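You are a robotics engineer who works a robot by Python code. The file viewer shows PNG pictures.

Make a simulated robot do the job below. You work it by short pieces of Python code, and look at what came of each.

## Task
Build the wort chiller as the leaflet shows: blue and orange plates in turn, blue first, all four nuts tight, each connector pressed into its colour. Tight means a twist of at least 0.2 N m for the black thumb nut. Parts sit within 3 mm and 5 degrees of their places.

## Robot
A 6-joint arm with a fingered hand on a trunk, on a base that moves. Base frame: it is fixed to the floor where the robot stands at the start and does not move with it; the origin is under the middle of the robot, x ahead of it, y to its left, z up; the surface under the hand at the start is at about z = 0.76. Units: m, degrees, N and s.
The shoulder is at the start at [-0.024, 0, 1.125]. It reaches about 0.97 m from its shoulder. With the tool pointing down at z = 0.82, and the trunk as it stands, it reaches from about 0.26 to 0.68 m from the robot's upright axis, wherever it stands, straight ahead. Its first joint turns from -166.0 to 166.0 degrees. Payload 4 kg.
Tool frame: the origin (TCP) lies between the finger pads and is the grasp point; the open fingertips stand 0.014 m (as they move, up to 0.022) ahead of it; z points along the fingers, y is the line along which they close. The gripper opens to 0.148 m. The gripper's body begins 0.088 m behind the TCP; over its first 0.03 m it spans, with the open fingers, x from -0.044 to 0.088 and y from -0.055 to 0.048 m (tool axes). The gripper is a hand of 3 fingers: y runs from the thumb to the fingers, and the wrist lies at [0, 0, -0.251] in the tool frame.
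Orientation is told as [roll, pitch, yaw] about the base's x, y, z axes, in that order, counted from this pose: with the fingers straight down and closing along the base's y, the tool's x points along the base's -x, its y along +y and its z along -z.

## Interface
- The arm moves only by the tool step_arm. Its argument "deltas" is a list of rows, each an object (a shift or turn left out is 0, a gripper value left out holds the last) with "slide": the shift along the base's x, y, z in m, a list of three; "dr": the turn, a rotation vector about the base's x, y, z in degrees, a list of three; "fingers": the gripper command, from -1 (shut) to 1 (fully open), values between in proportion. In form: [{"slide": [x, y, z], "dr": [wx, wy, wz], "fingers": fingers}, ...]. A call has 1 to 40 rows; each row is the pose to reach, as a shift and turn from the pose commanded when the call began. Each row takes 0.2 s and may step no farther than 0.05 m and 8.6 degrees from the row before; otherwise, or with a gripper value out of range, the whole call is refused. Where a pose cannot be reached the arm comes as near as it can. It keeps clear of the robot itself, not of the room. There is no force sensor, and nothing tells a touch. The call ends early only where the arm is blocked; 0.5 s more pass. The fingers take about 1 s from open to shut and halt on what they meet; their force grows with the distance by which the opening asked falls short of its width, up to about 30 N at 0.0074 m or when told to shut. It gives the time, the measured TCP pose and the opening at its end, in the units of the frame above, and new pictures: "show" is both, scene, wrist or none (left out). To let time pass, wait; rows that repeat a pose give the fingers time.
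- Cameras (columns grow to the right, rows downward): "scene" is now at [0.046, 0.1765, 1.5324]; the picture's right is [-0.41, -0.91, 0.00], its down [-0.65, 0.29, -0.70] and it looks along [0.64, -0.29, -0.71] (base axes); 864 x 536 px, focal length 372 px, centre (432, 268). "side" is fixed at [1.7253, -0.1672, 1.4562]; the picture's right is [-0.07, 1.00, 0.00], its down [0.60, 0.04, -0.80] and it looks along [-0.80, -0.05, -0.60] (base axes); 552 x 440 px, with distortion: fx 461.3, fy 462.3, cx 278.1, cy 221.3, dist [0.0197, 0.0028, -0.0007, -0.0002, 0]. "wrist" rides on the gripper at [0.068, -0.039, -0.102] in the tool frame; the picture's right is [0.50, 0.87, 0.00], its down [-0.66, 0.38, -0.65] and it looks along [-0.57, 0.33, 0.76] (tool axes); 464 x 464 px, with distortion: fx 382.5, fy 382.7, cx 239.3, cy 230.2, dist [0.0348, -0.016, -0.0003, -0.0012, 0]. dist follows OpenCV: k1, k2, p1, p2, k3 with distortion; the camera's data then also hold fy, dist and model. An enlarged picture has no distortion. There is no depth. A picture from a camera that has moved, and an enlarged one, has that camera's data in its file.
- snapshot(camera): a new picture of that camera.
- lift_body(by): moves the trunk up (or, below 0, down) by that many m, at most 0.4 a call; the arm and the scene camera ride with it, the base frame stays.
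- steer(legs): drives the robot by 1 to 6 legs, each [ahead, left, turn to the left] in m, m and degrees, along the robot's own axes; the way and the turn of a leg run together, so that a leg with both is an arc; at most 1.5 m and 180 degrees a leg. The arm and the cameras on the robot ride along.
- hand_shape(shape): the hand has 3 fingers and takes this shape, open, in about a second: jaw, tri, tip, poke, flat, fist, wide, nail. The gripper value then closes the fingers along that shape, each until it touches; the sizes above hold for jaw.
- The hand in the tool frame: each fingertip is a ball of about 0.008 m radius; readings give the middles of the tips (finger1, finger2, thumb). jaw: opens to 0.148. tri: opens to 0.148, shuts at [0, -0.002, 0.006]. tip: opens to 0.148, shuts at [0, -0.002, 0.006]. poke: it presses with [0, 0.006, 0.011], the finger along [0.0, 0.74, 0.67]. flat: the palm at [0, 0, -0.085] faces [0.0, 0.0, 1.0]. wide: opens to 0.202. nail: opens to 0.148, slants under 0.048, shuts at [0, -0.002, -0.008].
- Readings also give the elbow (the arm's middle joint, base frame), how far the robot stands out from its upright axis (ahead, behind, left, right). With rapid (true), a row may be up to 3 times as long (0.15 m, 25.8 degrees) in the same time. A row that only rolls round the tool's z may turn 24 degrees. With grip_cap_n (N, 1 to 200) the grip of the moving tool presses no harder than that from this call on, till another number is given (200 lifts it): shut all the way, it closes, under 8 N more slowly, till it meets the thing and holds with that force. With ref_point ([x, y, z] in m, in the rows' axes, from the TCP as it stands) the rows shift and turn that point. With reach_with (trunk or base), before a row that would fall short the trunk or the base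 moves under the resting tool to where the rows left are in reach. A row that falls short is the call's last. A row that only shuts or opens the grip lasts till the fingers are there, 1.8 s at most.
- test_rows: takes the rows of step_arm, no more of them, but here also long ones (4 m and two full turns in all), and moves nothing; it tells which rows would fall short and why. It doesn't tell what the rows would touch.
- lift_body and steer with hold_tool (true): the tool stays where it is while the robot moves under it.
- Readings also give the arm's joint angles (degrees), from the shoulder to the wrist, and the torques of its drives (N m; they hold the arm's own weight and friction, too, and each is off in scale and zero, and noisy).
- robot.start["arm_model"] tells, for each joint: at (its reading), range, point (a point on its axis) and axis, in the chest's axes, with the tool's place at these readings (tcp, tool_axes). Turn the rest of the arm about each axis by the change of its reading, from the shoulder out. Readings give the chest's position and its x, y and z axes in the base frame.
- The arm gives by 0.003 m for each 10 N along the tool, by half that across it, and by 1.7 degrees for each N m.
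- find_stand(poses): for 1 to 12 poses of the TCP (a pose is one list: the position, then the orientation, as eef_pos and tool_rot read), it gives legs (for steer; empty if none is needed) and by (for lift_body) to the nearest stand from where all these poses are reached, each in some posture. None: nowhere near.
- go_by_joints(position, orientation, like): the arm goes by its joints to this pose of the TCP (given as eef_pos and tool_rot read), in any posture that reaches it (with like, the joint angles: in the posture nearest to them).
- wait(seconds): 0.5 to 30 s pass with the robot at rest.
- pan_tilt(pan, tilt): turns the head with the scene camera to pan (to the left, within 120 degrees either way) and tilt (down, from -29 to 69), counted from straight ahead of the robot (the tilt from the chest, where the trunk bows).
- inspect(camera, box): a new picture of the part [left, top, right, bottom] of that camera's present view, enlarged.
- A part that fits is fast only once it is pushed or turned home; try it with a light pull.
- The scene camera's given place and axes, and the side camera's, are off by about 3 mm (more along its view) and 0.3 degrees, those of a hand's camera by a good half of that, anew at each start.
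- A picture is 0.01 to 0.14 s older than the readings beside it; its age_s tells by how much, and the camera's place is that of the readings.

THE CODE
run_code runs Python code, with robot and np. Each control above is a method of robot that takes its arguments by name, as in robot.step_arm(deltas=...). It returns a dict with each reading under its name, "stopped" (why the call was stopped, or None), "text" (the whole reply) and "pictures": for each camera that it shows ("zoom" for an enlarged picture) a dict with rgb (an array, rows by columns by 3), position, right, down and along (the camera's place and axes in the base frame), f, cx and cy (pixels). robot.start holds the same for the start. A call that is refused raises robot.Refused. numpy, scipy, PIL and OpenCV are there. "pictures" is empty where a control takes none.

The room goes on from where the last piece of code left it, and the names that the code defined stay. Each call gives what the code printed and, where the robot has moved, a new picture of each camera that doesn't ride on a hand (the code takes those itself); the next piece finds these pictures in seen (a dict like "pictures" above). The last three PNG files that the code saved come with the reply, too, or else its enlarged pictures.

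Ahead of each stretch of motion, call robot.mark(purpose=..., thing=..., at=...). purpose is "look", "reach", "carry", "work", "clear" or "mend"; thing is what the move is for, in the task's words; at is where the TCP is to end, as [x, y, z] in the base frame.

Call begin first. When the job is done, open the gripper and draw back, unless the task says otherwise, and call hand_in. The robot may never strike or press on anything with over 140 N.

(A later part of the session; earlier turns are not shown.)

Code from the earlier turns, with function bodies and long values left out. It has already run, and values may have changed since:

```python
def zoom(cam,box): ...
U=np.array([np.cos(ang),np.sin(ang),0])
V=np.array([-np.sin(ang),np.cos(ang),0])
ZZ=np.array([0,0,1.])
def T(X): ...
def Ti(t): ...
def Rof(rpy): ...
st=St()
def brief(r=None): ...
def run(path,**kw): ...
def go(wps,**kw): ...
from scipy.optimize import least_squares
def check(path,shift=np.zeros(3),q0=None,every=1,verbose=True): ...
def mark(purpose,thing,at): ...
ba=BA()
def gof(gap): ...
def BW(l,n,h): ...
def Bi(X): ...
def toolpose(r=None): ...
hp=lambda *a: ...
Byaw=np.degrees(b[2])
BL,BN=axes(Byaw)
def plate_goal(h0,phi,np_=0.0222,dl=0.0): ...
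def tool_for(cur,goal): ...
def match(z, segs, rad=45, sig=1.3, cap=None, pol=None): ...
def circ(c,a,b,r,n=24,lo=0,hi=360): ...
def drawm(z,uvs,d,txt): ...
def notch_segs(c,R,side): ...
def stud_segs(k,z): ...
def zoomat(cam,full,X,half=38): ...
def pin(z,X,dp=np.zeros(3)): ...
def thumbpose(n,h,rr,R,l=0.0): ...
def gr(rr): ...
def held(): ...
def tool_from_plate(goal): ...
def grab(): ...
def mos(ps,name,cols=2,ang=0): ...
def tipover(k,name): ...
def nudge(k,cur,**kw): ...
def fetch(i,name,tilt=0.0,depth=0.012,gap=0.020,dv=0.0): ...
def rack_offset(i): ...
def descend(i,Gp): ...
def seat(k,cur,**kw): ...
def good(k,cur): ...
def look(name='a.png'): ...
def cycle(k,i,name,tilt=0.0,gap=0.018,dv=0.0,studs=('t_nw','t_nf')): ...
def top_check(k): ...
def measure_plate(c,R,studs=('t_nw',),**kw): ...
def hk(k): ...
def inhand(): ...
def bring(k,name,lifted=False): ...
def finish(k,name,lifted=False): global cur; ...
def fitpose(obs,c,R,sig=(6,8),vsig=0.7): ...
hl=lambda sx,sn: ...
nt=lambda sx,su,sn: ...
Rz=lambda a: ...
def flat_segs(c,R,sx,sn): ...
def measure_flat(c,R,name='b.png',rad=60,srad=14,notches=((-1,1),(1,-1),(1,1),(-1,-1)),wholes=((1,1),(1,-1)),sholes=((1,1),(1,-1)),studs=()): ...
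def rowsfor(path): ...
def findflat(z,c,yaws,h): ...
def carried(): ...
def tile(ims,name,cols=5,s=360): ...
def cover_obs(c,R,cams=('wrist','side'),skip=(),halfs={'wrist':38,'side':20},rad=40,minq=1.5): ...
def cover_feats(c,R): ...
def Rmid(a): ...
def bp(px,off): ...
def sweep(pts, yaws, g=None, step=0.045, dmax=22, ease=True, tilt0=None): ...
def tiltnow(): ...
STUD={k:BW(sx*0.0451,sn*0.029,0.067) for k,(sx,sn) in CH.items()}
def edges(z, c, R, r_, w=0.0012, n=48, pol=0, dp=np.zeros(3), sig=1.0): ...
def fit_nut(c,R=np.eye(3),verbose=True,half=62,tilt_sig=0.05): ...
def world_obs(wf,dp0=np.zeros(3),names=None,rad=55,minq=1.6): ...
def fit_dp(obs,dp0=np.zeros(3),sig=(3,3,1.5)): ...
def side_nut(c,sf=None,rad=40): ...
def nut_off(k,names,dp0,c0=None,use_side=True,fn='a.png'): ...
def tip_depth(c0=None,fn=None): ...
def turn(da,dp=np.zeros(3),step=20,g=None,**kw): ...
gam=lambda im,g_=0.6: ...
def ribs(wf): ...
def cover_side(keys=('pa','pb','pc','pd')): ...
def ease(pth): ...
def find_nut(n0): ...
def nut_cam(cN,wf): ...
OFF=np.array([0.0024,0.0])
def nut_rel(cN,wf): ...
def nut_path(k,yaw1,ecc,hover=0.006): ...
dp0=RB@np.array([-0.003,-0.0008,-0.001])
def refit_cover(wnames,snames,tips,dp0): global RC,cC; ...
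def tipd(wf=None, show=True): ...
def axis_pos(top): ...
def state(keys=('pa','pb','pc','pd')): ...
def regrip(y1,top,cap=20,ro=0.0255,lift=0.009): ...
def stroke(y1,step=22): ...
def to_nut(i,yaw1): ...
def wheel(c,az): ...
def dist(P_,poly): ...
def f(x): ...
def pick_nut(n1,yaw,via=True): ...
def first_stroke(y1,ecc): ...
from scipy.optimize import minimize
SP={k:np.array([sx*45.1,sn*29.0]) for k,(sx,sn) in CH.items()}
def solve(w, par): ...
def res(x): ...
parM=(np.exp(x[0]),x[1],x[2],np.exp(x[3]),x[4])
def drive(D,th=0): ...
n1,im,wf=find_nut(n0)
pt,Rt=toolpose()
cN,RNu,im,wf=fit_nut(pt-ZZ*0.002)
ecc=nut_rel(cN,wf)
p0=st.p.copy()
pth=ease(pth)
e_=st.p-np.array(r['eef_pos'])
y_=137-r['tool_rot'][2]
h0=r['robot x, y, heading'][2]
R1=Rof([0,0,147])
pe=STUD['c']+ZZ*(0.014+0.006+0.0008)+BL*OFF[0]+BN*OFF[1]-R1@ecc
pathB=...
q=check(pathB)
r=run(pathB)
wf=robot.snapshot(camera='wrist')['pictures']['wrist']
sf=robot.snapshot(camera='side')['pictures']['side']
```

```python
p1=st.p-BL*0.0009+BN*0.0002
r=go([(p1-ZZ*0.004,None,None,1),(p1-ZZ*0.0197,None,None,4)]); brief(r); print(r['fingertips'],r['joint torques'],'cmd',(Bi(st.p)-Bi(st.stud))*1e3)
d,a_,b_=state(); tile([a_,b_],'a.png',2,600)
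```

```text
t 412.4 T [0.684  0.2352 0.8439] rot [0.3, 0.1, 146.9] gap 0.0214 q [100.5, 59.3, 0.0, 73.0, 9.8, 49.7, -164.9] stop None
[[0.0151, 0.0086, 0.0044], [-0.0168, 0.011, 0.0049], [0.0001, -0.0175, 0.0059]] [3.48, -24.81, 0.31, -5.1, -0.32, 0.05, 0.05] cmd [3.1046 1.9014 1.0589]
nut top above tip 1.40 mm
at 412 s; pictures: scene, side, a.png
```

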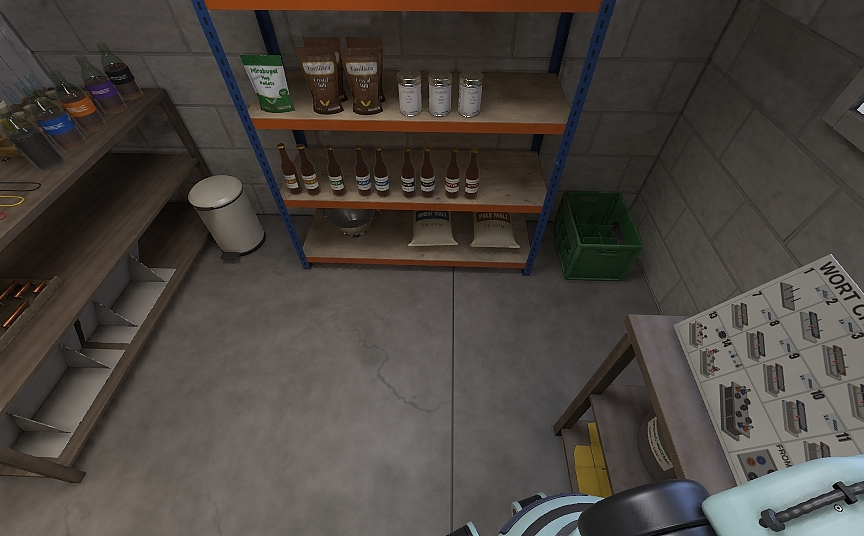

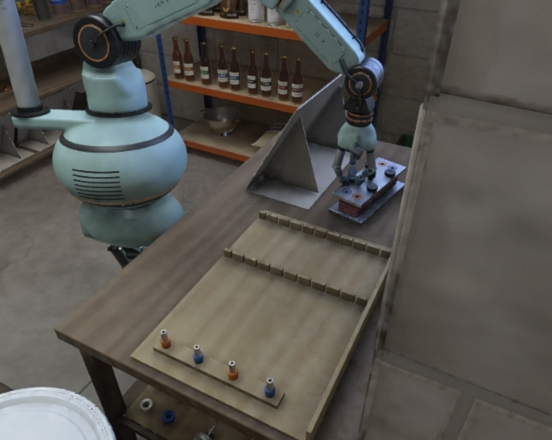

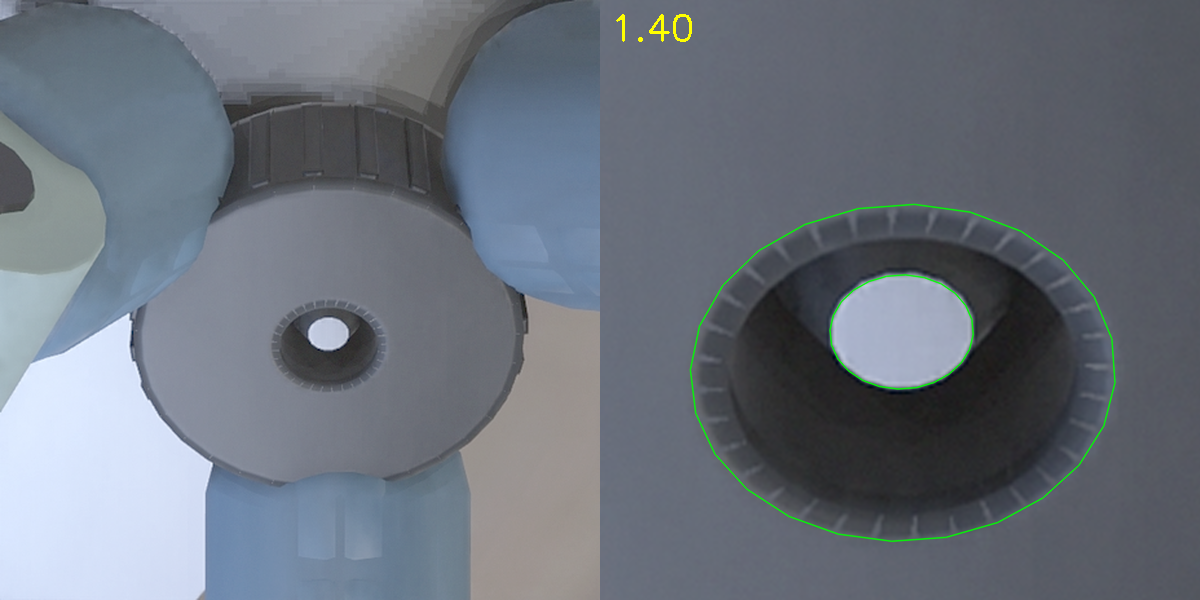

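```python
OFF=np.array([0.0017,0.0001])
mark('work','black thumb nut',axis_pos(-0.0025))
first_stroke(-185,ecc*0.8); d,a_,b_=state(); A=[a_];B=[b_]
for i in range(3):
    regrip(147,d,cap=15 if i<2 else 20); r=stroke(-185); d,a_,b_=state(); A+=[a_];B+=[b_]
    if r['joint torques'][-1]>0.3: break
cover_side()
tile(A+[np.zeros((10,10,3),np.uint8)]*(4-len(A))+B,'a.png',4,470)
```

```text
q6 167.3 tq [2.76, -23.7, 0.68, -3.46, 0.04, 0.83, 0.03] [[0.0151, 0.0077, 0.005], [-0.0169, 0.0087, 0.005], [0.0006, -0.018, 0.0056]]
nut top above tip 0.30 mm
shut 0.0216 [[0.0145, 0.0086, 0.0066], [-0.0172, 0.0108, 0.0058], [-0.0001, -0.0203, 0.0057]] tq [2.92, -24.98, 0.15, -5.98, -0.04, 0.09, 0.11] q6 -165.0 pos [2.4 0.1 2.6]
yaw cmd 175.0 read 174.8 q6 167.2 tq [0.51, -26.27, 0.25, -4.51, 0.59, 0.92, 0.1] gap 0.0204 pos [4.1 1.9 2.2]
   [[0.0141, 0.008, 0.0044], [-0.0172, 0.009, 0.0061], [0.0005, -0.0188, 0.0063]]
nut top above tip -0.55 mm
shut 0.0208 [[0.014, 0.0082, 0.006], [-0.0162, 0.0104, 0.0061], [0.0005, -0.0188, 0.0063]] tq [2.84, -24.84, 0.65, -5.71, 0.04, 0.07, 0.11] q6 -164.8 pos [ 3.5 -0.3  1.3]
yaw cmd 175.0 read 174.8 q6 167.3 tq [1.42, -25.42, 0.45, -5.1, 0.47, 0.32, 0.04] gap 0.0201 pos [2.1 0.1 1.8]
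   [[0.014, 0.0082, 0.006], [-0.0146, 0.0099, 0.0064], [0.0005, -0.0188, 0.0063]]
nut top above tip -1.45 mm
shut 0.0212 [[0.0157, 0.0082, 0.0058], [-0.0173, 0.0101, 0.0064], [0.0001, -0.018, 0.0055]] tq [2.55, -25.2, 0.38, -5.6, 0.06, 0.08, 0.08] q6 -165.2 pos [2.2 0.5 2.3]
yaw cmd 175.0 read 174.8 q6 167.0 tq [2.04, -24.21, 0.51, -3.7, 0.22, 1.0, 0.19] gap 0.0203 pos [ 3.5  1.7 -0.2]
   [[0.014, 0.0076, 0.0047], [-0.0162, 0.01, 0.006], [0.0004, -0.017, 0.0057]]
nut top above tip -2.45 mm
cover ports, mm up {'pa': (-0.14, 2.0), 'pb': (-0.22, 2.1), 'pc': (0.09, 2.2), 'pd': (-0.06, 2.3)}
at 442 s; pictures: scene, side, a.png
```

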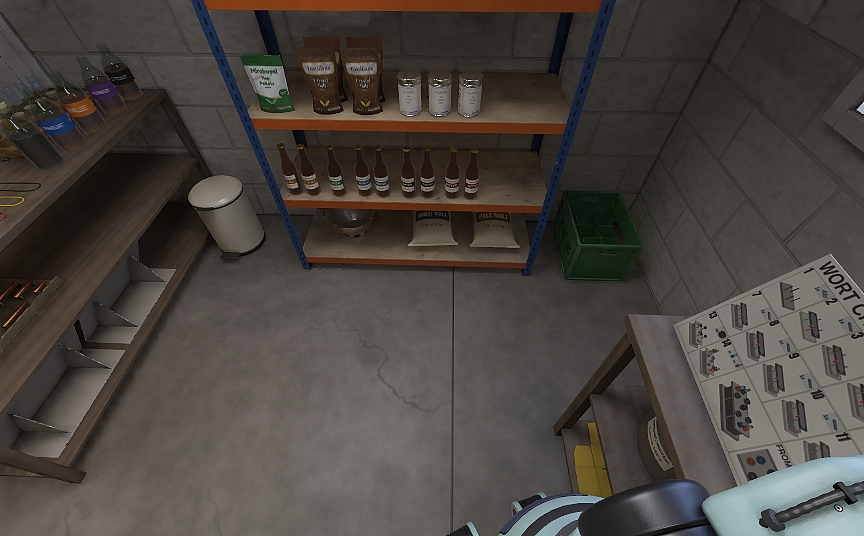

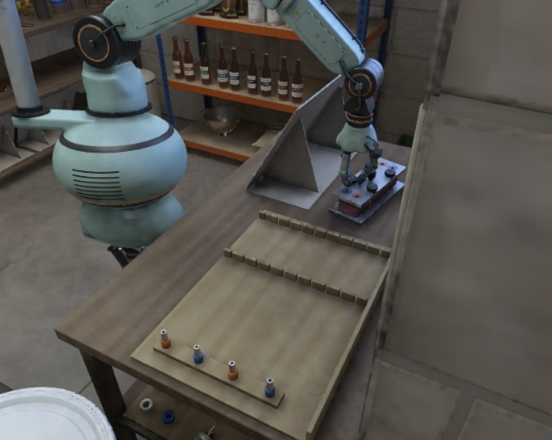

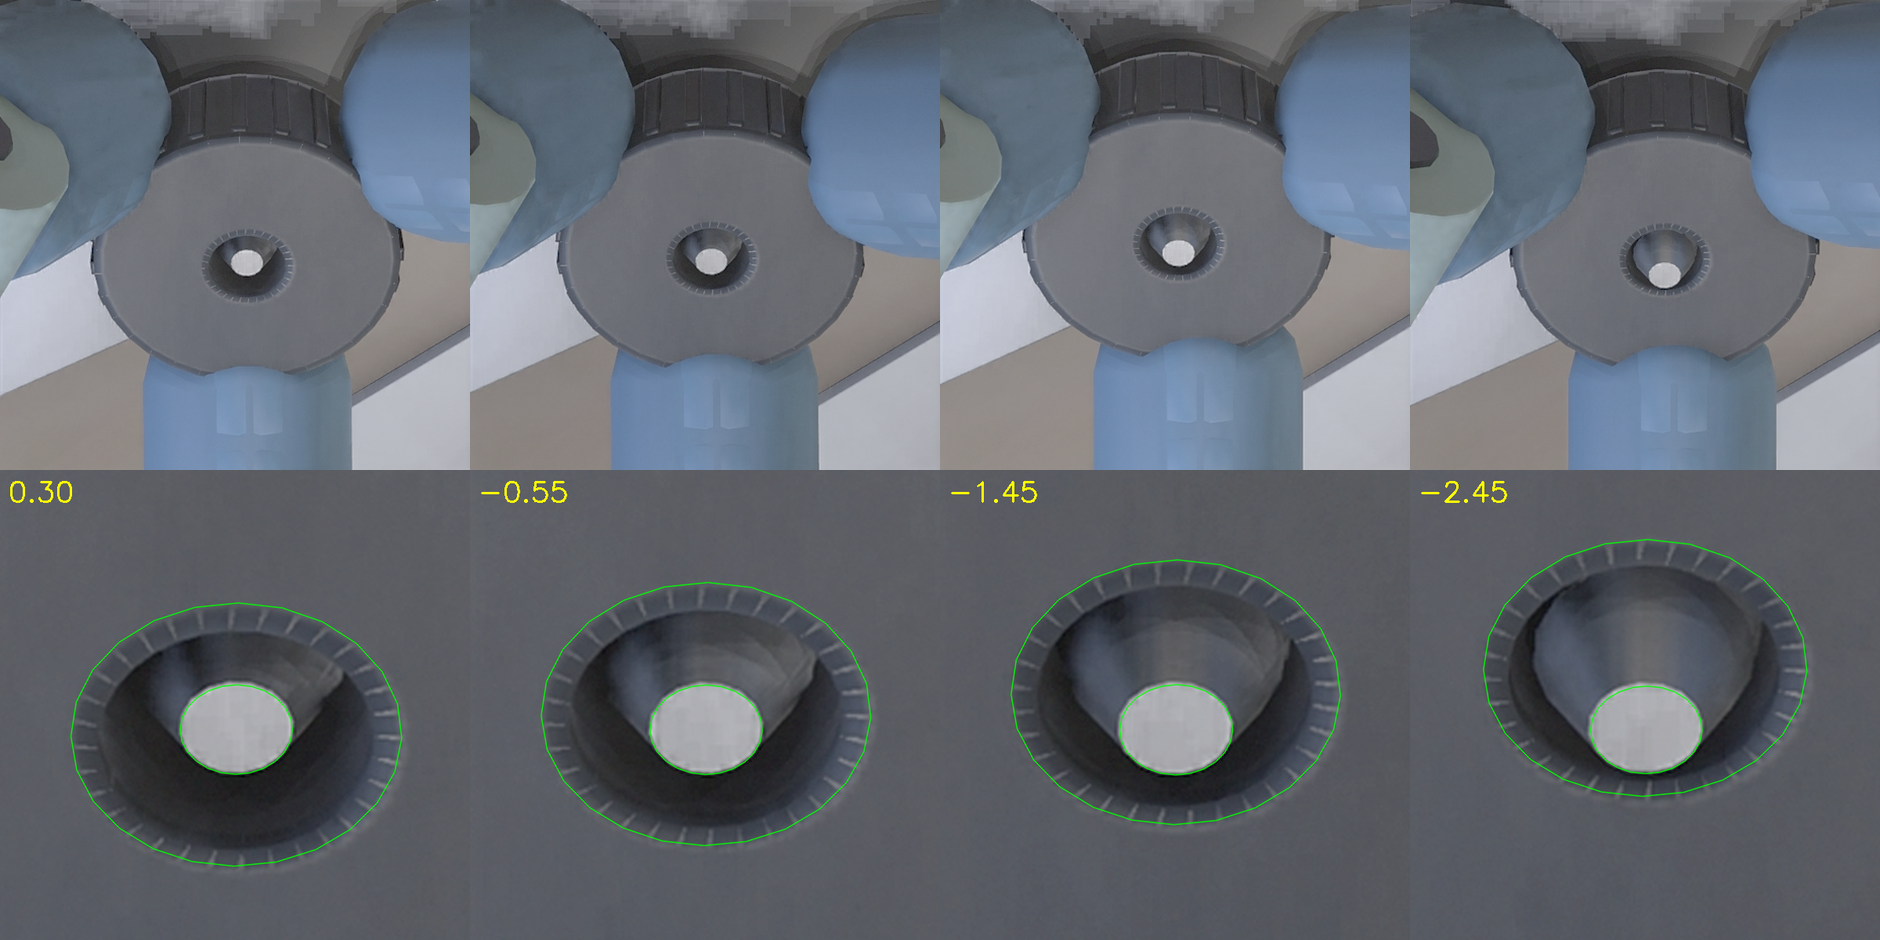

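```python
regrip(-5,-0.00225,cap=25); A=[];B=[]; CD=[(2.24,0.19)]
for y1 in (-42.5,-80,-117.5,-155):
    r=stroke(y1,19); d,a_,b_=state(); A+=[a_];B+=[b_]; cover_side(); CD.append((2.24+(-5-y1)/360,r['joint torques'][-1]))
    if r['joint torques'][-1]>0.45: break
print(CD,[round(solve(dict(a=2.24,d=2.6,b=2.67,c=c_),parM)[0]['c']+0.096,2) for c_,_ in CD])
tile(A+[np.zeros((10,10,3),np.uint8)]*(4-len(A))+B,'a.png',4,470)
```

```text
shut 0.0222 [[0.0163, 0.0079, 0.005], [-0.0153, 0.009, 0.005], [-0.0003, -0.0159, 0.0041]] tq [4.07, -26.15, 0.31, -6.18, -0.28, -0.18, 0.11] q6 -12.8 pos [ 2.9 -0.2 -0.9]
yaw cmd -42.5 read -42.7 q6 24.9 tq [4.98, -27.08, 0.65, -5.97, -0.48, -0.13, 0.12] gap 0.0206 pos [ 2.6 -0.2 -1.1]
   [[0.0145, 0.0016, 0.0042], [-0.0104, 0.0096, 0.0043], [-0.0004, -0.0133, 0.0034]]
nut top above tip -2.45 mm
cover ports, mm up {'pa': (-0.12, 2.1), 'pb': (-0.19, 2.1), 'pc': (0.12, 2.3), 'pd': (-0.03, 2.2)}
yaw cmd -80.0 read -79.9 q6 62.3 tq [5.99, -24.77, 0.35, -4.88, -0.93, 0.65, 0.22] gap 0.0207 pos [1.2 0.  0.3]
   [[0.0135, 0.0028, 0.0042], [-0.0112, 0.0084, 0.0041], [0.0008, -0.0135, 0.0044]]
nut top above tip -2.45 mm
cover ports, mm up {'pa': (-0.11, 2.1), 'pb': (-0.16, 2.1), 'pc': (0.07, 2.3), 'pd': (-0.05, 2.2)}
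yaw cmd -117.5 read -117.6 q6 100.0 tq [4.03, -24.37, 0.34, -2.94, -0.27, 1.45, 0.35] gap 0.0209 pos [ 0.7 -0.2  0.5]
   [[0.0125, 0.0053, 0.0036], [-0.0132, 0.0065, 0.0037], [0.0, -0.0142, 0.0039]]
nut top above tip -2.80 mm
cover ports, mm up {'pa': (-0.11, 2.1), 'pb': (-0.15, 2.1), 'pc': (0.03, 2.4), 'pd': (-0.08, 2.2)}
yaw cmd -155.0 read -154.9 q6 137.0 tq [2.46, -25.24, 0.36, -2.5, 0.27, 1.68, 0.37] gap 0.0206 pos [2.6 0.2 0.2]
   [[0.0119, 0.0049, 0.0041], [-0.0142, 0.0055, 0.0034], [0.0, -0.0142, 0.0039]]
nut top above tip -2.80 mm
cover ports, mm up {'pa': (-0.15, 2.1), 'pb': (-0.15, 2.1), 'pc': (-0.02, 2.3), 'pd': (-0.12, 2.2)}
[(2.24, 0.19), (2.3441666666666667, 0.12), (2.4483333333333337, 0.22), (2.5525, 0.35), (2.6566666666666667, 0.37)] [np.float64(0.22), np.float64(0.26), np.float64(0.3), np.float64(0.34), np.float64(0.37)]
at 449 s; pictures: scene, side, a.png
```

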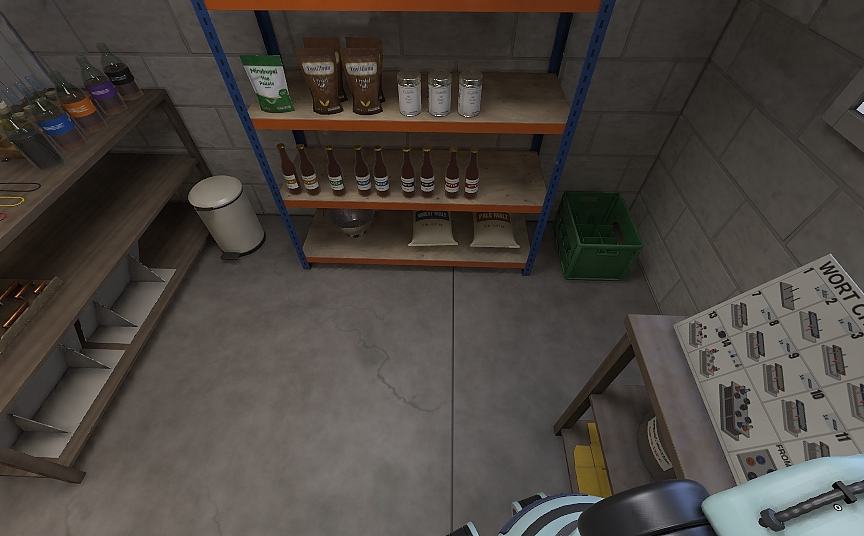

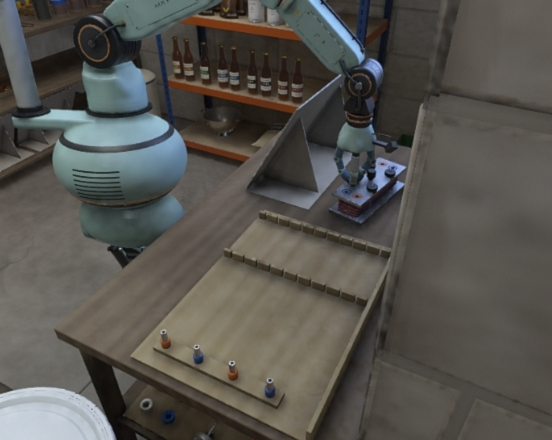

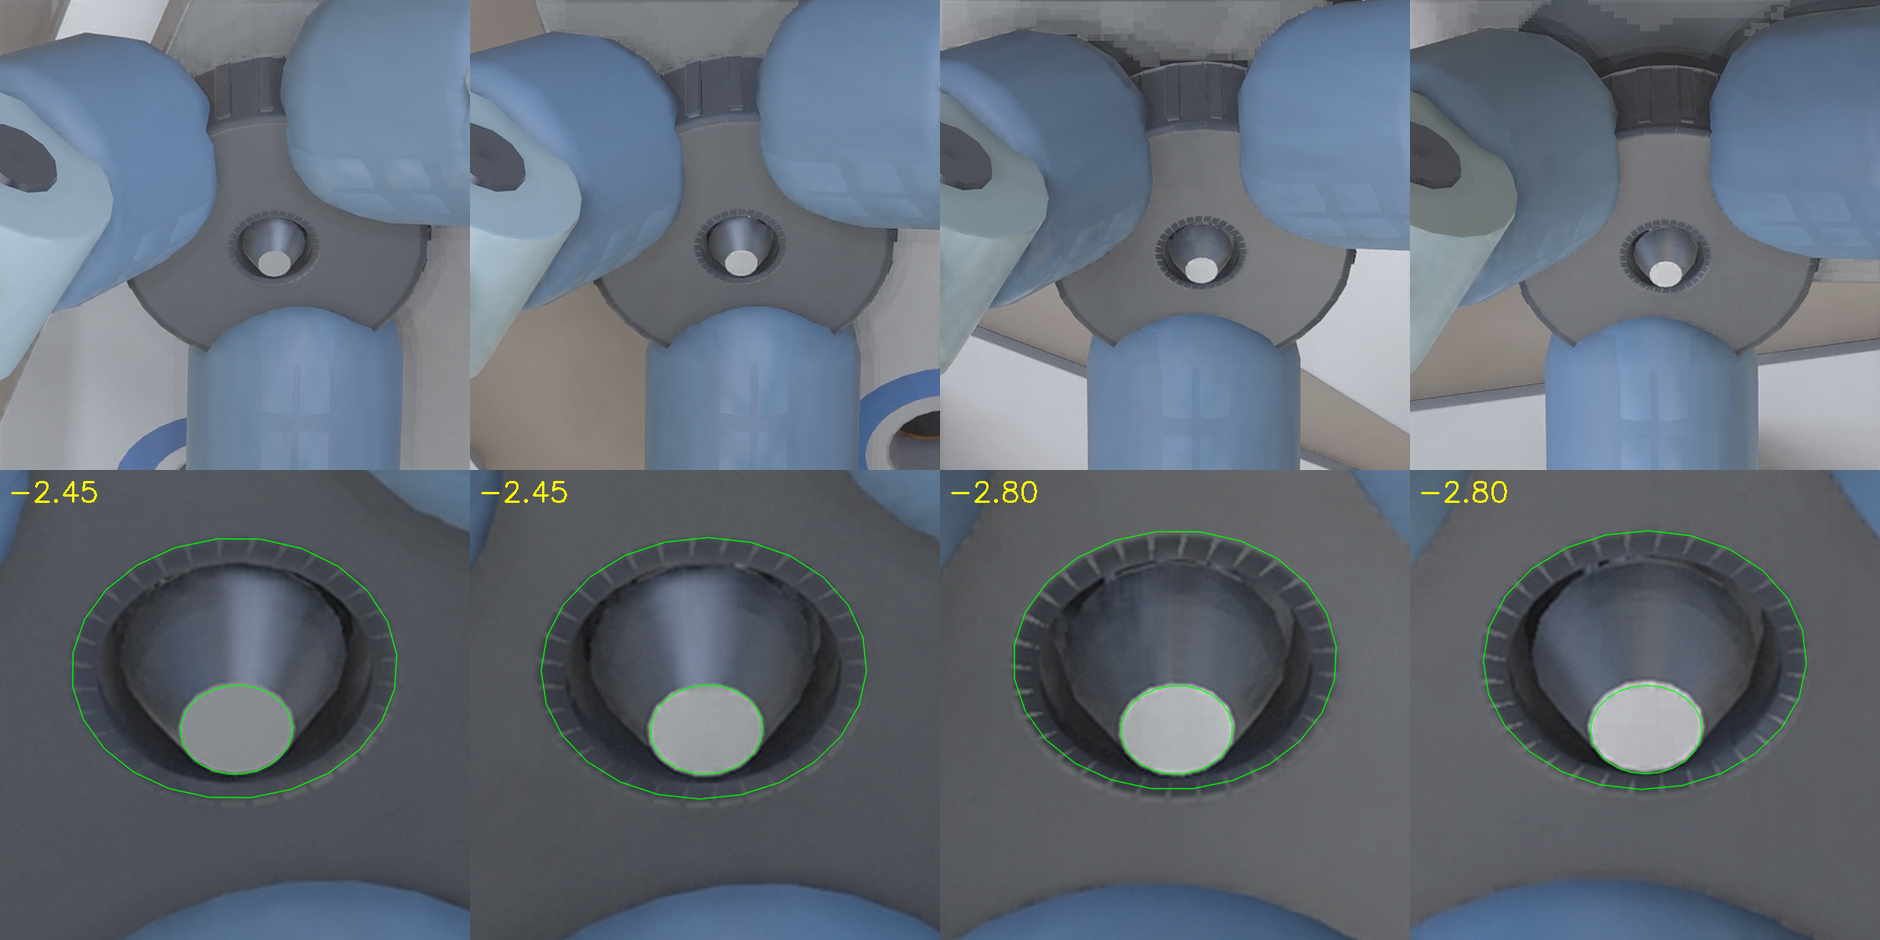

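```python
def nut_depths(keys='abcd',reps=3,fn='a.png'):
    out={}; ims=[]
    for k in keys:
        vals=[]
        for rep in range(reps):
            sf=robot.snapshot(camera='side')['pictures']['side']; t=STUD[k]; z=zoomat('side',sf,t-ZZ*0.003+ZZ*0.0002*rep,12)
            dz=pin(z,t+ZZ*0.001)-pin(z,t)
            d1,q1_,uv1=match(z,[circ(t,BL,BN,0.0014)],rad=8,sig=0.9)
            c=t-ZZ*0.0025; d2,q2_,uv2=match(z,[circ(c,BL,BN,0.0131,48),circ(c,BL,BN,0.004,24)],rad=10,sig=0.9)
            vals.append([-2.5+(d2-d1)@dz/(dz@dz),-2.5+d2@dz/(dz@dz)])
        out[k]=np.round(np.mean(vals,0),2).tolist()
        im=drawm(dict(z,rgb=gam(z['rgb'],0.6)),uv2,d2,f'{k} {out[k]}'); ims.append(drawm(dict(z,rgb=im),uv1,d1,''))
    print('nut top vs tip (relative, absolute)',out); tile(ims,fn,4,470); return out
nd=nut_depths()
```

```text
nut top vs tip (relative, absolute) {'a': [-3.11, -2.57], 'b': [-2.31, -2.61], 'c': [-1.62, -2.79], 'd': [-2.47, -2.7]}
at 449 s; pictures: a.png
```

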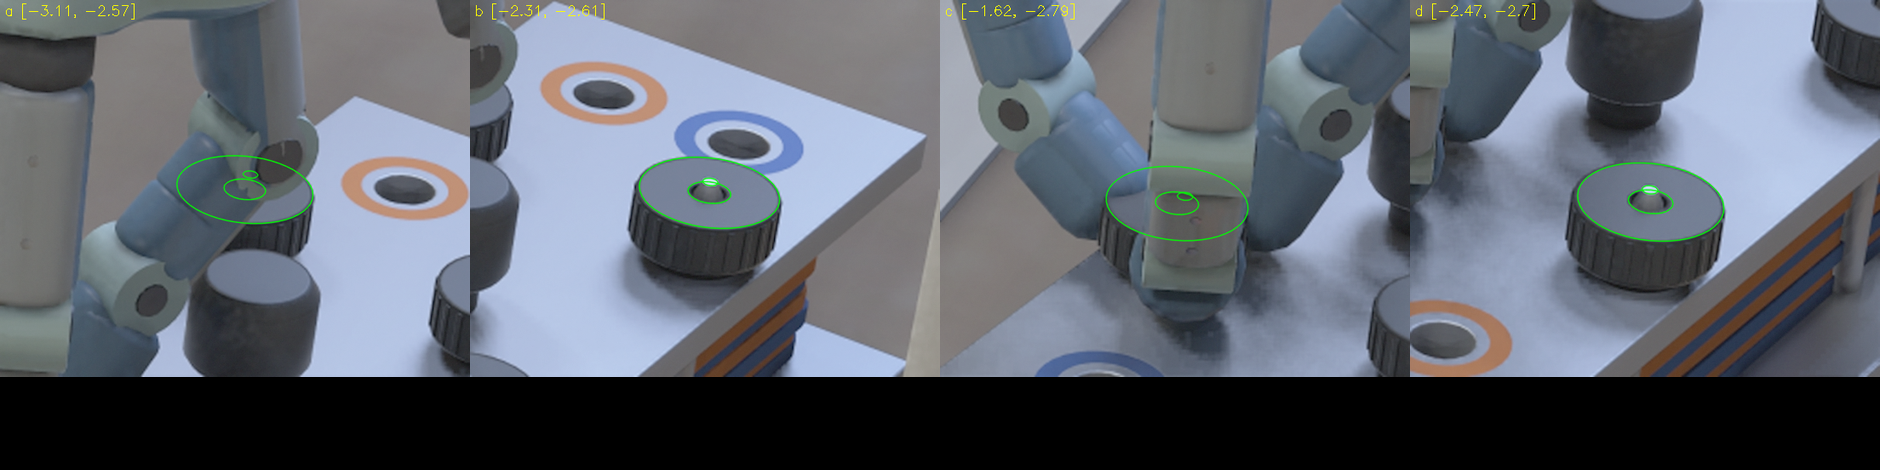

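```python
PP={'pa':(-88.3,-15),'pb':(-88.3,15),'pc':(88.3,-15),'pd':(88.3,15)}
def solve2(w,par):
    c_,d0,Lf,kc,Nf,q_=par
    FP=np.array([(a*Lf,b*Nf) for a in(-1,1) for b in(-1,1)]); ang=np.radians(np.arange(0,360,45)); rim=8.7*np.c_[np.cos(ang),np.sin(ang)]
    Bm=lambda P_:np.c_[np.ones(len(P_)),P_[:,0]/45.1,P_[:,1]/29]
    BF=Bm(FP); BN_=np.concatenate([Bm(SP[k]+rim) for k in w]); W_=np.repeat([w[k] for k in w],8)
    def EG(x):
        s=np.clip(BF@x,0,6); pen=np.maximum(W_-BN_@x,0); e=np.exp(s/d0); A_=c_/(np.exp(2/d0)-1)
        return A_*(d0*e-s).sum()+(kc/8*0.3*(pen/0.3)**(q_+1)/(q_+1)).sum(), BF.T@(A_*(e-1))-BN_.T@(kc/8*(pen/0.3)**q_)
    x=minimize(EG,[np.mean(list(w.values()))*0.7,0,0],jac=True,method='BFGS',options=dict(gtol=1e-9)).x
    F_=(kc/8*(np.maximum(W_-BN_@x,0)/0.3)**q_).reshape(-1,8).sum(1)
    return dict(zip(w,F_)),np.array(Bm(np.array(list(PP.values())))@x),x
wa=2.15
DATA2=[({'a':d_-0.09},'a',t_) for d_,t_ in [(.67,.11),(.79,.07),(.85,.07),(1.14,.23),(1.25,.11),(1.4,.18),(1.5,.12),(1.6,.28),(1.8,.22),(1.95,.36),(2.1,.30),(2.24,.31)]]
DATA2+=[({'a':wa,'d':d_},'d',t_) for d_,t_ in [(.33,.10),(.76,.13),(1.19,.11),(1.42,.13),(1.65,.17),(1.85,.20),(2.05,.22),(2.05,.25),(2.22,.28),(2.40,.31),(2.58,.37)]]
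DATA2+=[({'a':wa,'d':2.58,'b':d_},'b',t_) for d_,t_ in [(1.92,.11),(2.14,.14),(2.33,.12),(2.51,.24),(2.65,.19)]]
DATA2+=[({'a':wa,'d':2.58,'b':2.65,'c':d_},'c',t_) for d_,t_ in [(2.24,.19),(2.30,.12),(2.41,.22),(2.51,.35),(2.61,.37)]]
# apparent sink of the ports (pa,pb,pc,pd), mm; nan = hidden
N_=np.nan
COV=[({'a':0.76},[1.75,1.45,.89,.77]),({'a':1.3},[N_,1.72,1.03,.72]),({'a':1.72},[N_,1.83,.97,.5]),({'a':wa},[2.88,2.16,1.12,.6])]
b1=np.array([2.31,1.71,0.90,0.30])
COV2=[({'a':wa},b1),({'a':wa,'d':.76},b1+[-.05,N_,.16,.33]),({'a':wa,'d':1.19},b1+[-.05,.29,.36,.7]),({'a':wa,'d':1.42},b1+[-.04,.42,.48,.9]),({'a':wa,'d':1.85},b1+[N_,.5,.71,1.29]),({'a':wa,'d':2.05},b1+[-.03,.57,.85,1.47]),
      ({'a':wa,'d':2.58},np.array([2.25,2.29,2.29,2.35])-[0,0,.14,.12]),({'a':wa,'d':2.58,'b':2.65},np.array([2.41,2.49,2.04,2.25])-[0,0,.14,.12]),
      ({'a':wa,'d':2.58,'b':2.65,'c':2.3},np.array([2.42,2.49,2.18,2.33])-[0,0,.14,.12]),({'a':wa,'d':2.58,'b':2.65,'c':2.61},np.array([2.45,2.45,2.32,2.42])-[0,0,.14,.12])]
def par_of(x): return (np.exp(x[0]),np.exp(x[1]),x[2],np.exp(x[3]),x[4],x[5])
def res2(x):
    par=par_of(x); out=[(solve2(w,par)[0][k]+x[6]-t_)/0.04 for w,k,t_ in DATA2]+[(x[6]-0.09)/0.01,(x[4]-27)/4,(x[2]-80)/20,(x[5]-1.3)/0.4,x[7]/0.3,x[8]/0.2,x[9]/0.1]
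    for w,v in COV2:
        e=solve2(w,par)[1]+x[7]+x[8]*np.array([-1,-1,1,1])+x[9]*np.array([-1,1,-1,1])-v; out+=list(np.nan_to_num(e)/0.06)
    return np.array(out)
o=least_squares(res2,[np.log(0.08),np.log(0.7),80,np.log(0.2),27,1.3,0.09,0.2,0,0],diff_step=1e-3,x_scale=[.3,.3,10,.5,2,.3,.01,.2,.2,.1]); x=o.x; par2=par_of(x)
print(np.round(par2,3),np.round(x[6:],3),2*o.cost,len(o.fun)); print(np.round(o.fun,1))
for w in [dict(a=wa,d=2.58,b=2.65,c=2.61),dict(a=2.6,d=2.58,b=2.65,c=2.61),dict(a=2.7,d=2.7,b=2.7,c=2.7),dict(a=2.8,d=2.8,b=2.8,c=2.8),dict(a=2.9,d=2.9,b=2.9,c=2.9)]:
    F_,s_,xx=solve2(w,par2); print(w,{k:round(float(v),3) for k,v in F_.items()},np.round(xx,2))
```

```text
[ 0.099  0.725 72.371  0.223 35.505  1.305] [ 0.093  0.118 -0.191 -0.011] 93.15447004812475 80
[-0.   1.1  1.2 -2.4  0.8 -0.7  1.1 -2.6 -0.5 -3.5 -1.3 -0.9 -0.2 -0.5  0.6  0.7  0.3  0.3  0.6 -0.1 -0.   0.3 -0.  -0.4 -1.   0.9 -0.5  2.1  0.6  2.9  1.4
 -0.9 -0.5  0.3  2.1 -0.4  0.   0.4 -1.  -0.1 -0.9  1.  -1.2  0.7 -0.1  0.  -0.5  0.3 -0.1 -0.3  0.2 -0.  -0.4 -1.6  0.5  0.   0.  -1.3  1.  -0.3 -0.9 -1.7
  0.6 -0.5 -0.6  0.1 -1.3 -1.3  0.3  2.4 -0.8 -1.2  0.4  1.3  1.   0.2  0.6  1.5  1.8  0.7]
{'a': 2.15, 'd': 2.58, 'b': 2.65, 'c': 2.61} {'a': 0.0, 'd': 0.104, 'b': 0.254, 'c': 0.258} [2.3  0.05 0.07]
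{'a': 2.6, 'd': 2.58, 'b': 2.65, 'c': 2.61} {'a': 0.155, 'd': 0.146, 'b': 0.194, 'c': 0.18} [ 2.37 -0.01  0.  ]
{'a': 2.7, 'd': 2.7, 'b': 2.7, 'c': 2.7} {'a': 0.186, 'd': 0.186, 'b': 0.186, 'c': 0.186} [ 2.44 -0.    0.  ]
{'a': 2.8, 'd': 2.8, 'b': 2.8, 'c': 2.8} {'a': 0.208, 'd': 0.208, 'b': 0.208, 'c': 0.208} [ 2.52 -0.   -0.  ]
{'a': 2.9, 'd': 2.9, 'b': 2.9, 'c': 2.9} {'a': 0.232, 'd': 0.232, 'b': 0.232, 'c': 0.232} [ 2.59 -0.    0.  ]
at 449 s; pictures: none, as the robot has not moved
```

```python
regrip(-62,-0.0021,cap=25); A=[];B=[]
for y1 in (-107,-152):
    r=stroke(y1,15); d,a_,b_=state(); A+=[a_];B+=[b_]; cover_side()
tile(A+B,'a.png',4,470)
```

```text
shut 0.0227 [[0.0168, 0.0101, 0.0049], [-0.014, 0.0086, 0.005], [-0.0007, -0.0181, 0.0058]] tq [3.88, -25.0, 0.25, -5.88, -0.32, 0.09, 0.03] q6 44.1 pos [ 3.1  0.2 -0.5]
yaw cmd -107.0 read -106.9 q6 89.0 tq [5.47, -27.0, 0.14, -7.78, -0.26, -1.1, 0.33] gap 0.0216 pos [ 1.8 -2.5  0. ]
   [[0.019, 0.0054, 0.0048], [-0.0088, 0.0116, 0.0036], [-0.0001, -0.0176, 0.005]]
nut top above tip -2.60 mm
cover ports, mm up {'pa': (-0.17, 2.1), 'pb': (-0.16, 2.1), 'pc': (-0.06, 2.3), 'pd': (-0.13, 2.2)}
yaw cmd -152.0 read -151.8 q6 134.4 tq [6.1, -22.33, 0.5, 0.86, -1.29, 3.19, 0.04] gap 0.0175 pos [-1.2  3.6  0.2]
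   [[0.0135, 0.0061, 0.004], [-0.0084, -0.0115, -0.0039], [0.0, -0.0123, 0.0037]]
nut top above tip 0.50 mm
cover ports, mm up {'pa': (-0.43, 2.1), 'pb': (-0.58, 2.1), 'pc': (0.3, 2.3), 'pd': (0.0, 2.2)}
at 454 s; pictures: scene, side, a.png
```

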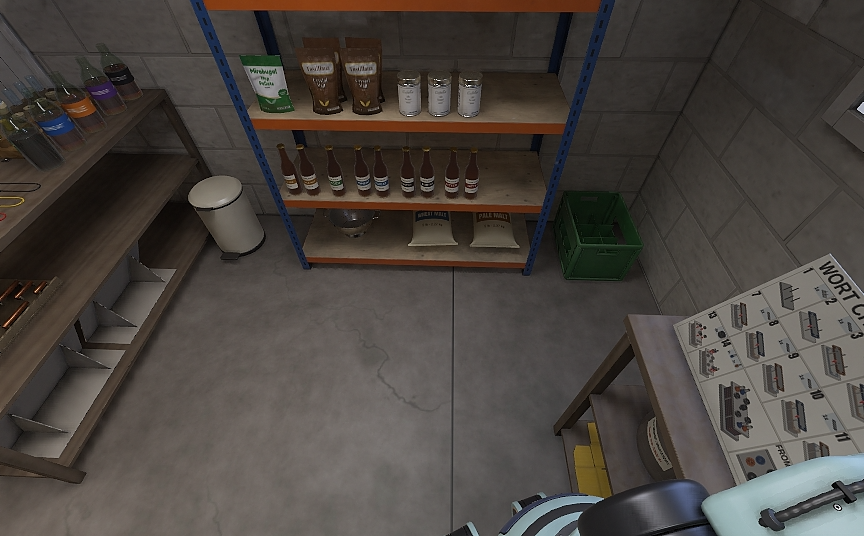

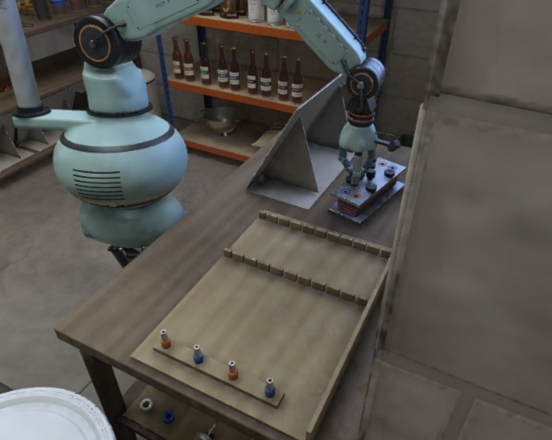

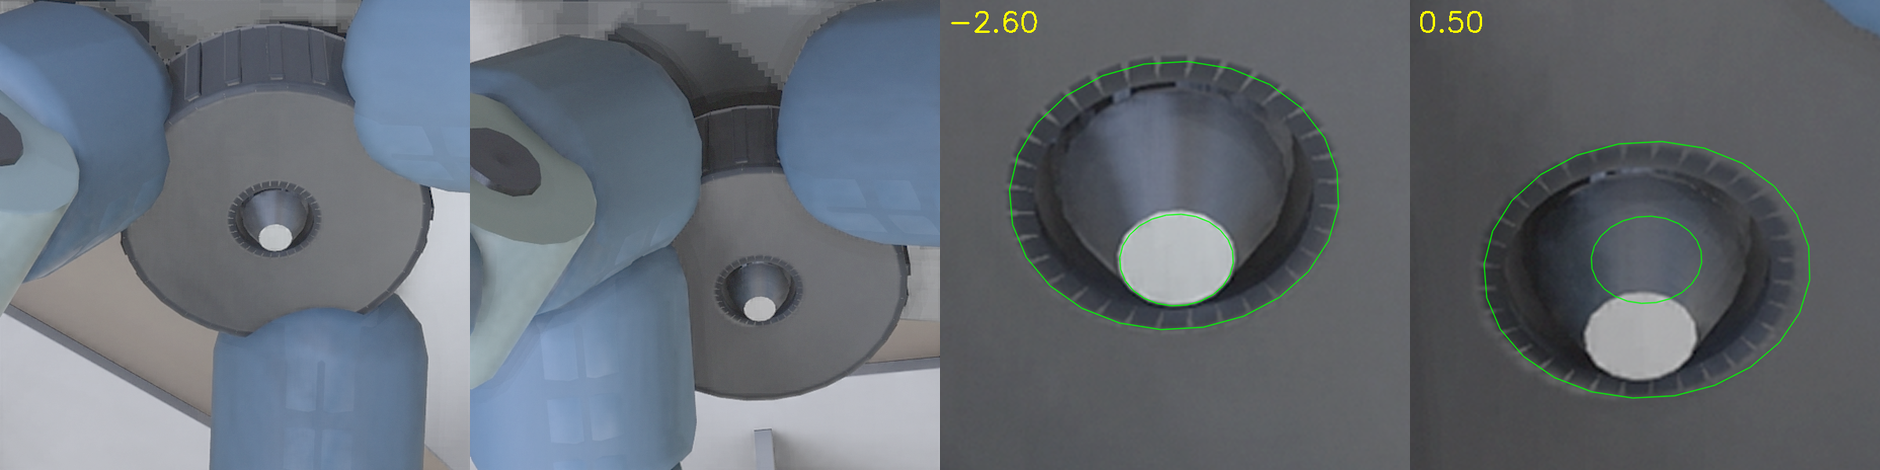

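```python
mark('mend','black thumb nut',st.p+ZZ*0.012)
r=go([(None,None,gr(0.0255),1),(st.p+ZZ*0.012,None,None,1)]); print(r['finger_gap'],r['fingertips'],r['joint torques'])
cover_side(); nd=nut_depths('bcd',fn='b.png')
wf=robot.snapshot(camera='wrist')['pictures']['wrist']; s=zoom('side',[322,153,414,226])
tile([wf['rgb'],s['rgb']],'a.png',2,900)
```

```text
0.0352 [[0.0222, 0.0132, 0.006], [-0.0239, 0.014, 0.0058], [-0.0002, -0.0258, 0.0059]] [2.86, -24.15, 0.11, -5.86, -0.06, 0.0, 0.06]
cover ports, mm up {'pa': (-0.37, 2.1), 'pb': (-0.54, 2.1), 'pc': (0.3, 2.3), 'pd': (-0.02, 2.2)}
nut top vs tip (relative, absolute) {'b': [-2.35, -3.04], 'c': [-1.35, -2.52], 'd': [-2.43, -2.82]}
at 456 s; pictures: scene, side, b.png, a.png
```

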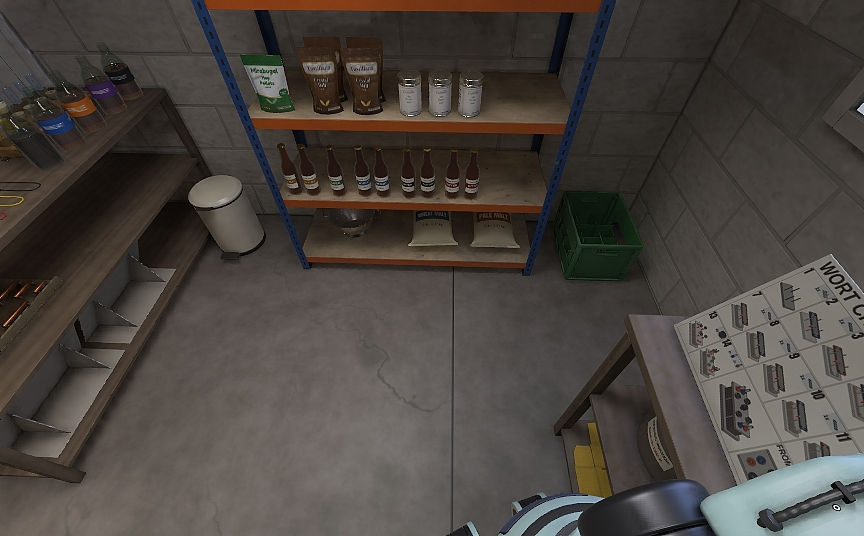

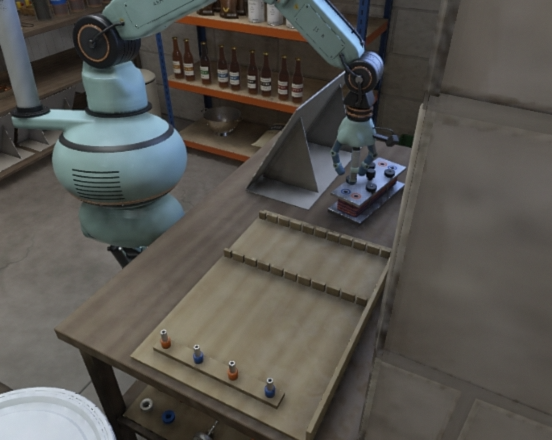

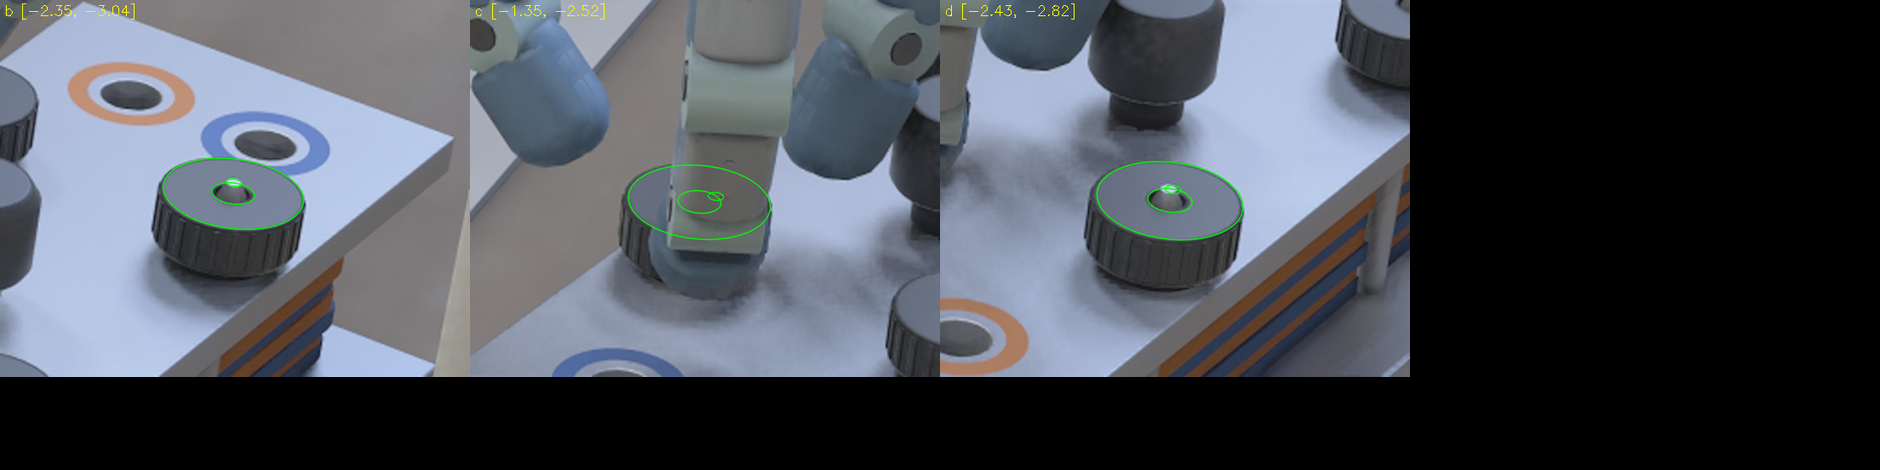

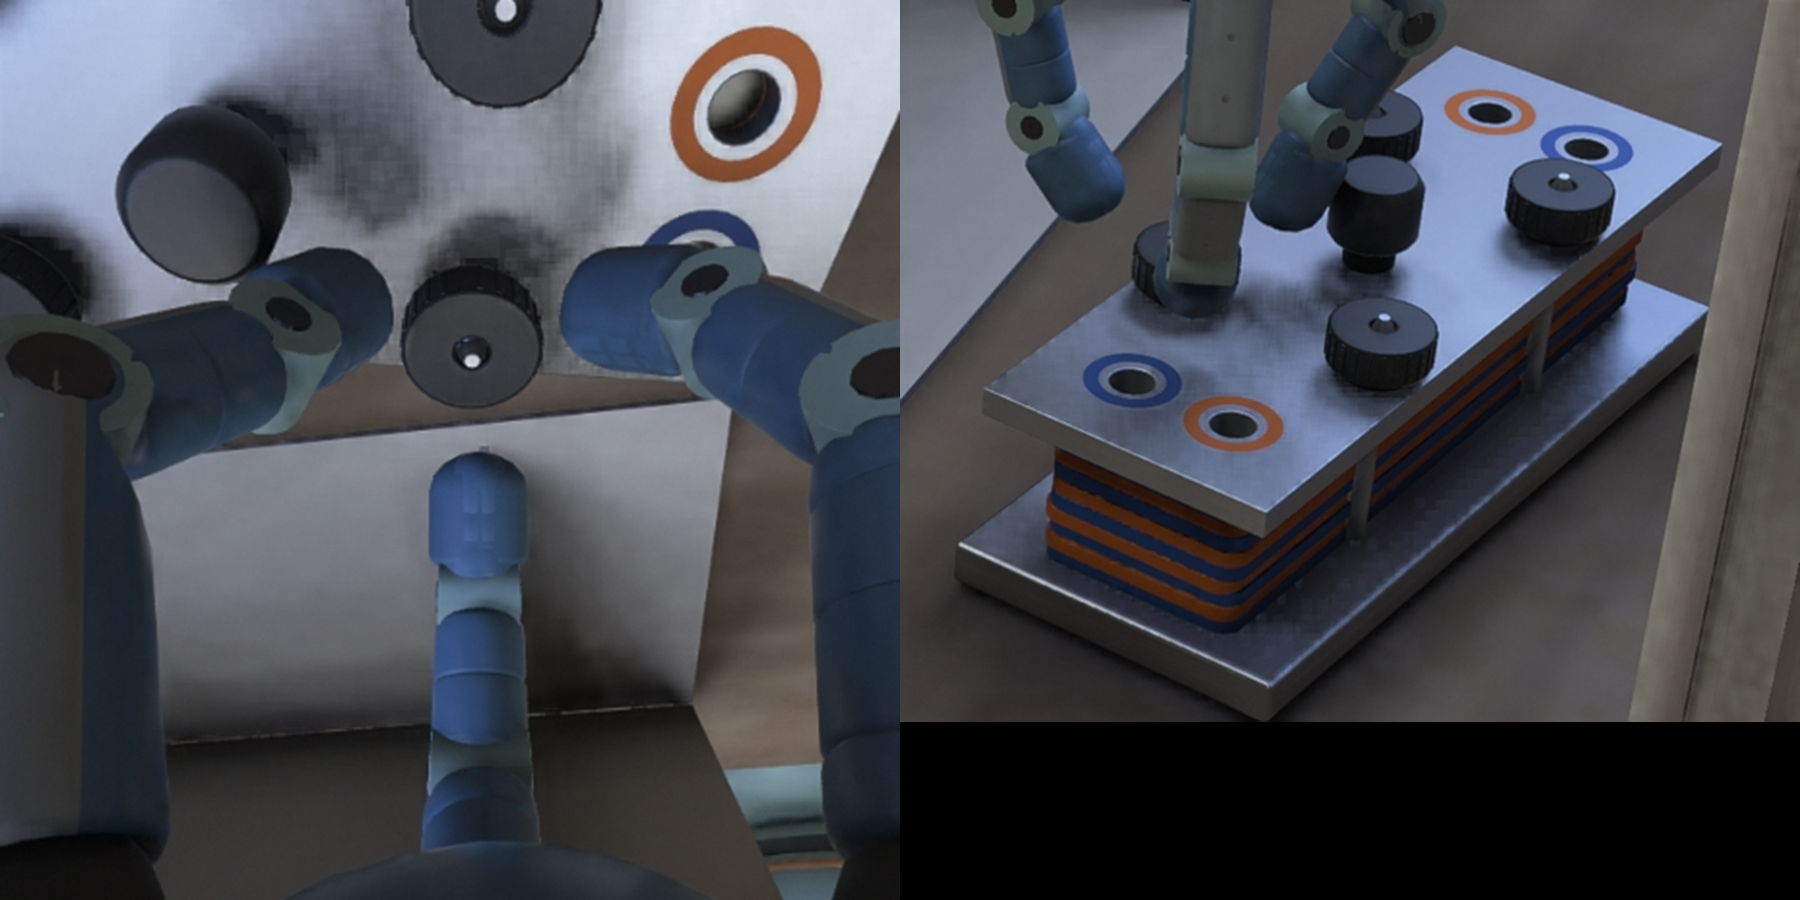

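```python
print(ba.par['dims'])
dm=ba.par['dims']; BLn,BWd,BTh=dm[3],dm[4],dm[5]
def base_fit(tips='abcd',fn='a.png'):
    sf=robot.snapshot(camera='side')['pictures']['side']; obs=[]; ims=[]
    for nm,(sx,sn) in dict(c1=(1,1),c2=(1,-1),c3=(-1,1)).items():
        P0=np.array([sx*BLn/2,sn*BWd/2,0]); X=BW(*P0); z=zoomat('side',sf,X,12)
        segs=[[X,X-BL*sx*0.02],[X,X-BN*sn*0.02]]+([[X,X-ZZ*0.011]] if sx>0 else [])
        if nm=='c3': segs=[[X-BL*sx*0.003,X-BL*sx*0.025],[X-BN*sn*0.002,X-BN*sn*0.02]]
        d,q_,uvs=match(z,segs,rad=14,sig=0.9); obs.append((z,P0,pin(z,X)+d,1.5,nm)); ims.append(drawm(dict(z,rgb=gam(z['rgb'])),uvs,d,f'{nm} {np.round(d,1)}'))
    for k in tips:
        P0=np.r_[SP[k]*1e-3,0.067]; X=BW(*P0); z=zoomat('side',sf,X,12)
        d,q_,uvs=match(z,[circ(X,BL,BN,0.0014)],rad=12,sig=0.9)
        G=z['rgb'].astype(float).mean(2); u0=pin(z,X)+d; yy,xx=np.mgrid[:G.shape[0],:G.shape[1]]; m=((xx-u0[0])**2+(yy-u0[1])**2<14**2)
        wgt=np.maximum(G-(G[m].max()*0.6+np.median(G[m])*0.4),0)*m; u1=np.array([(wgt*xx).sum(),(wgt*yy).sum()])/wgt.sum()
        obs.append((z,P0,u1,1.0,k)); ims.append(drawm(dict(z,rgb=gam(z['rgb'])),uvs,u1-pin(z,X),f'{k} {np.round(u1-pin(z,X),1)}'))
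    def f(x):
        R=Rz(Byaw+x[2]); c=BW(x[0]*1e-3,x[1]*1e-3,0); return np.concatenate([(pin(z,c+R@P0)-uv)/s_ for z,P0,uv,s_,_ in obs])
    o=least_squares(f,np.zeros(3),loss='soft_l1'); print('base shift l,n (mm), yaw',np.round(o.x,2),np.round(o.fun,1)); tile(ims,fn,4,470); return o.x
xb=base_fit('bd')
```

```text
[0.0903 0.0581 0.0669 0.2283 0.0941 0.0111]
base shift l,n (mm), yaw [ 1.11 -0.89 -0.62] [-3.4 -0.2  0.6 -0.2 -0.9 -0.1  0.1  0.1  0.8  0.4]
at 456 s; pictures: a.png
```

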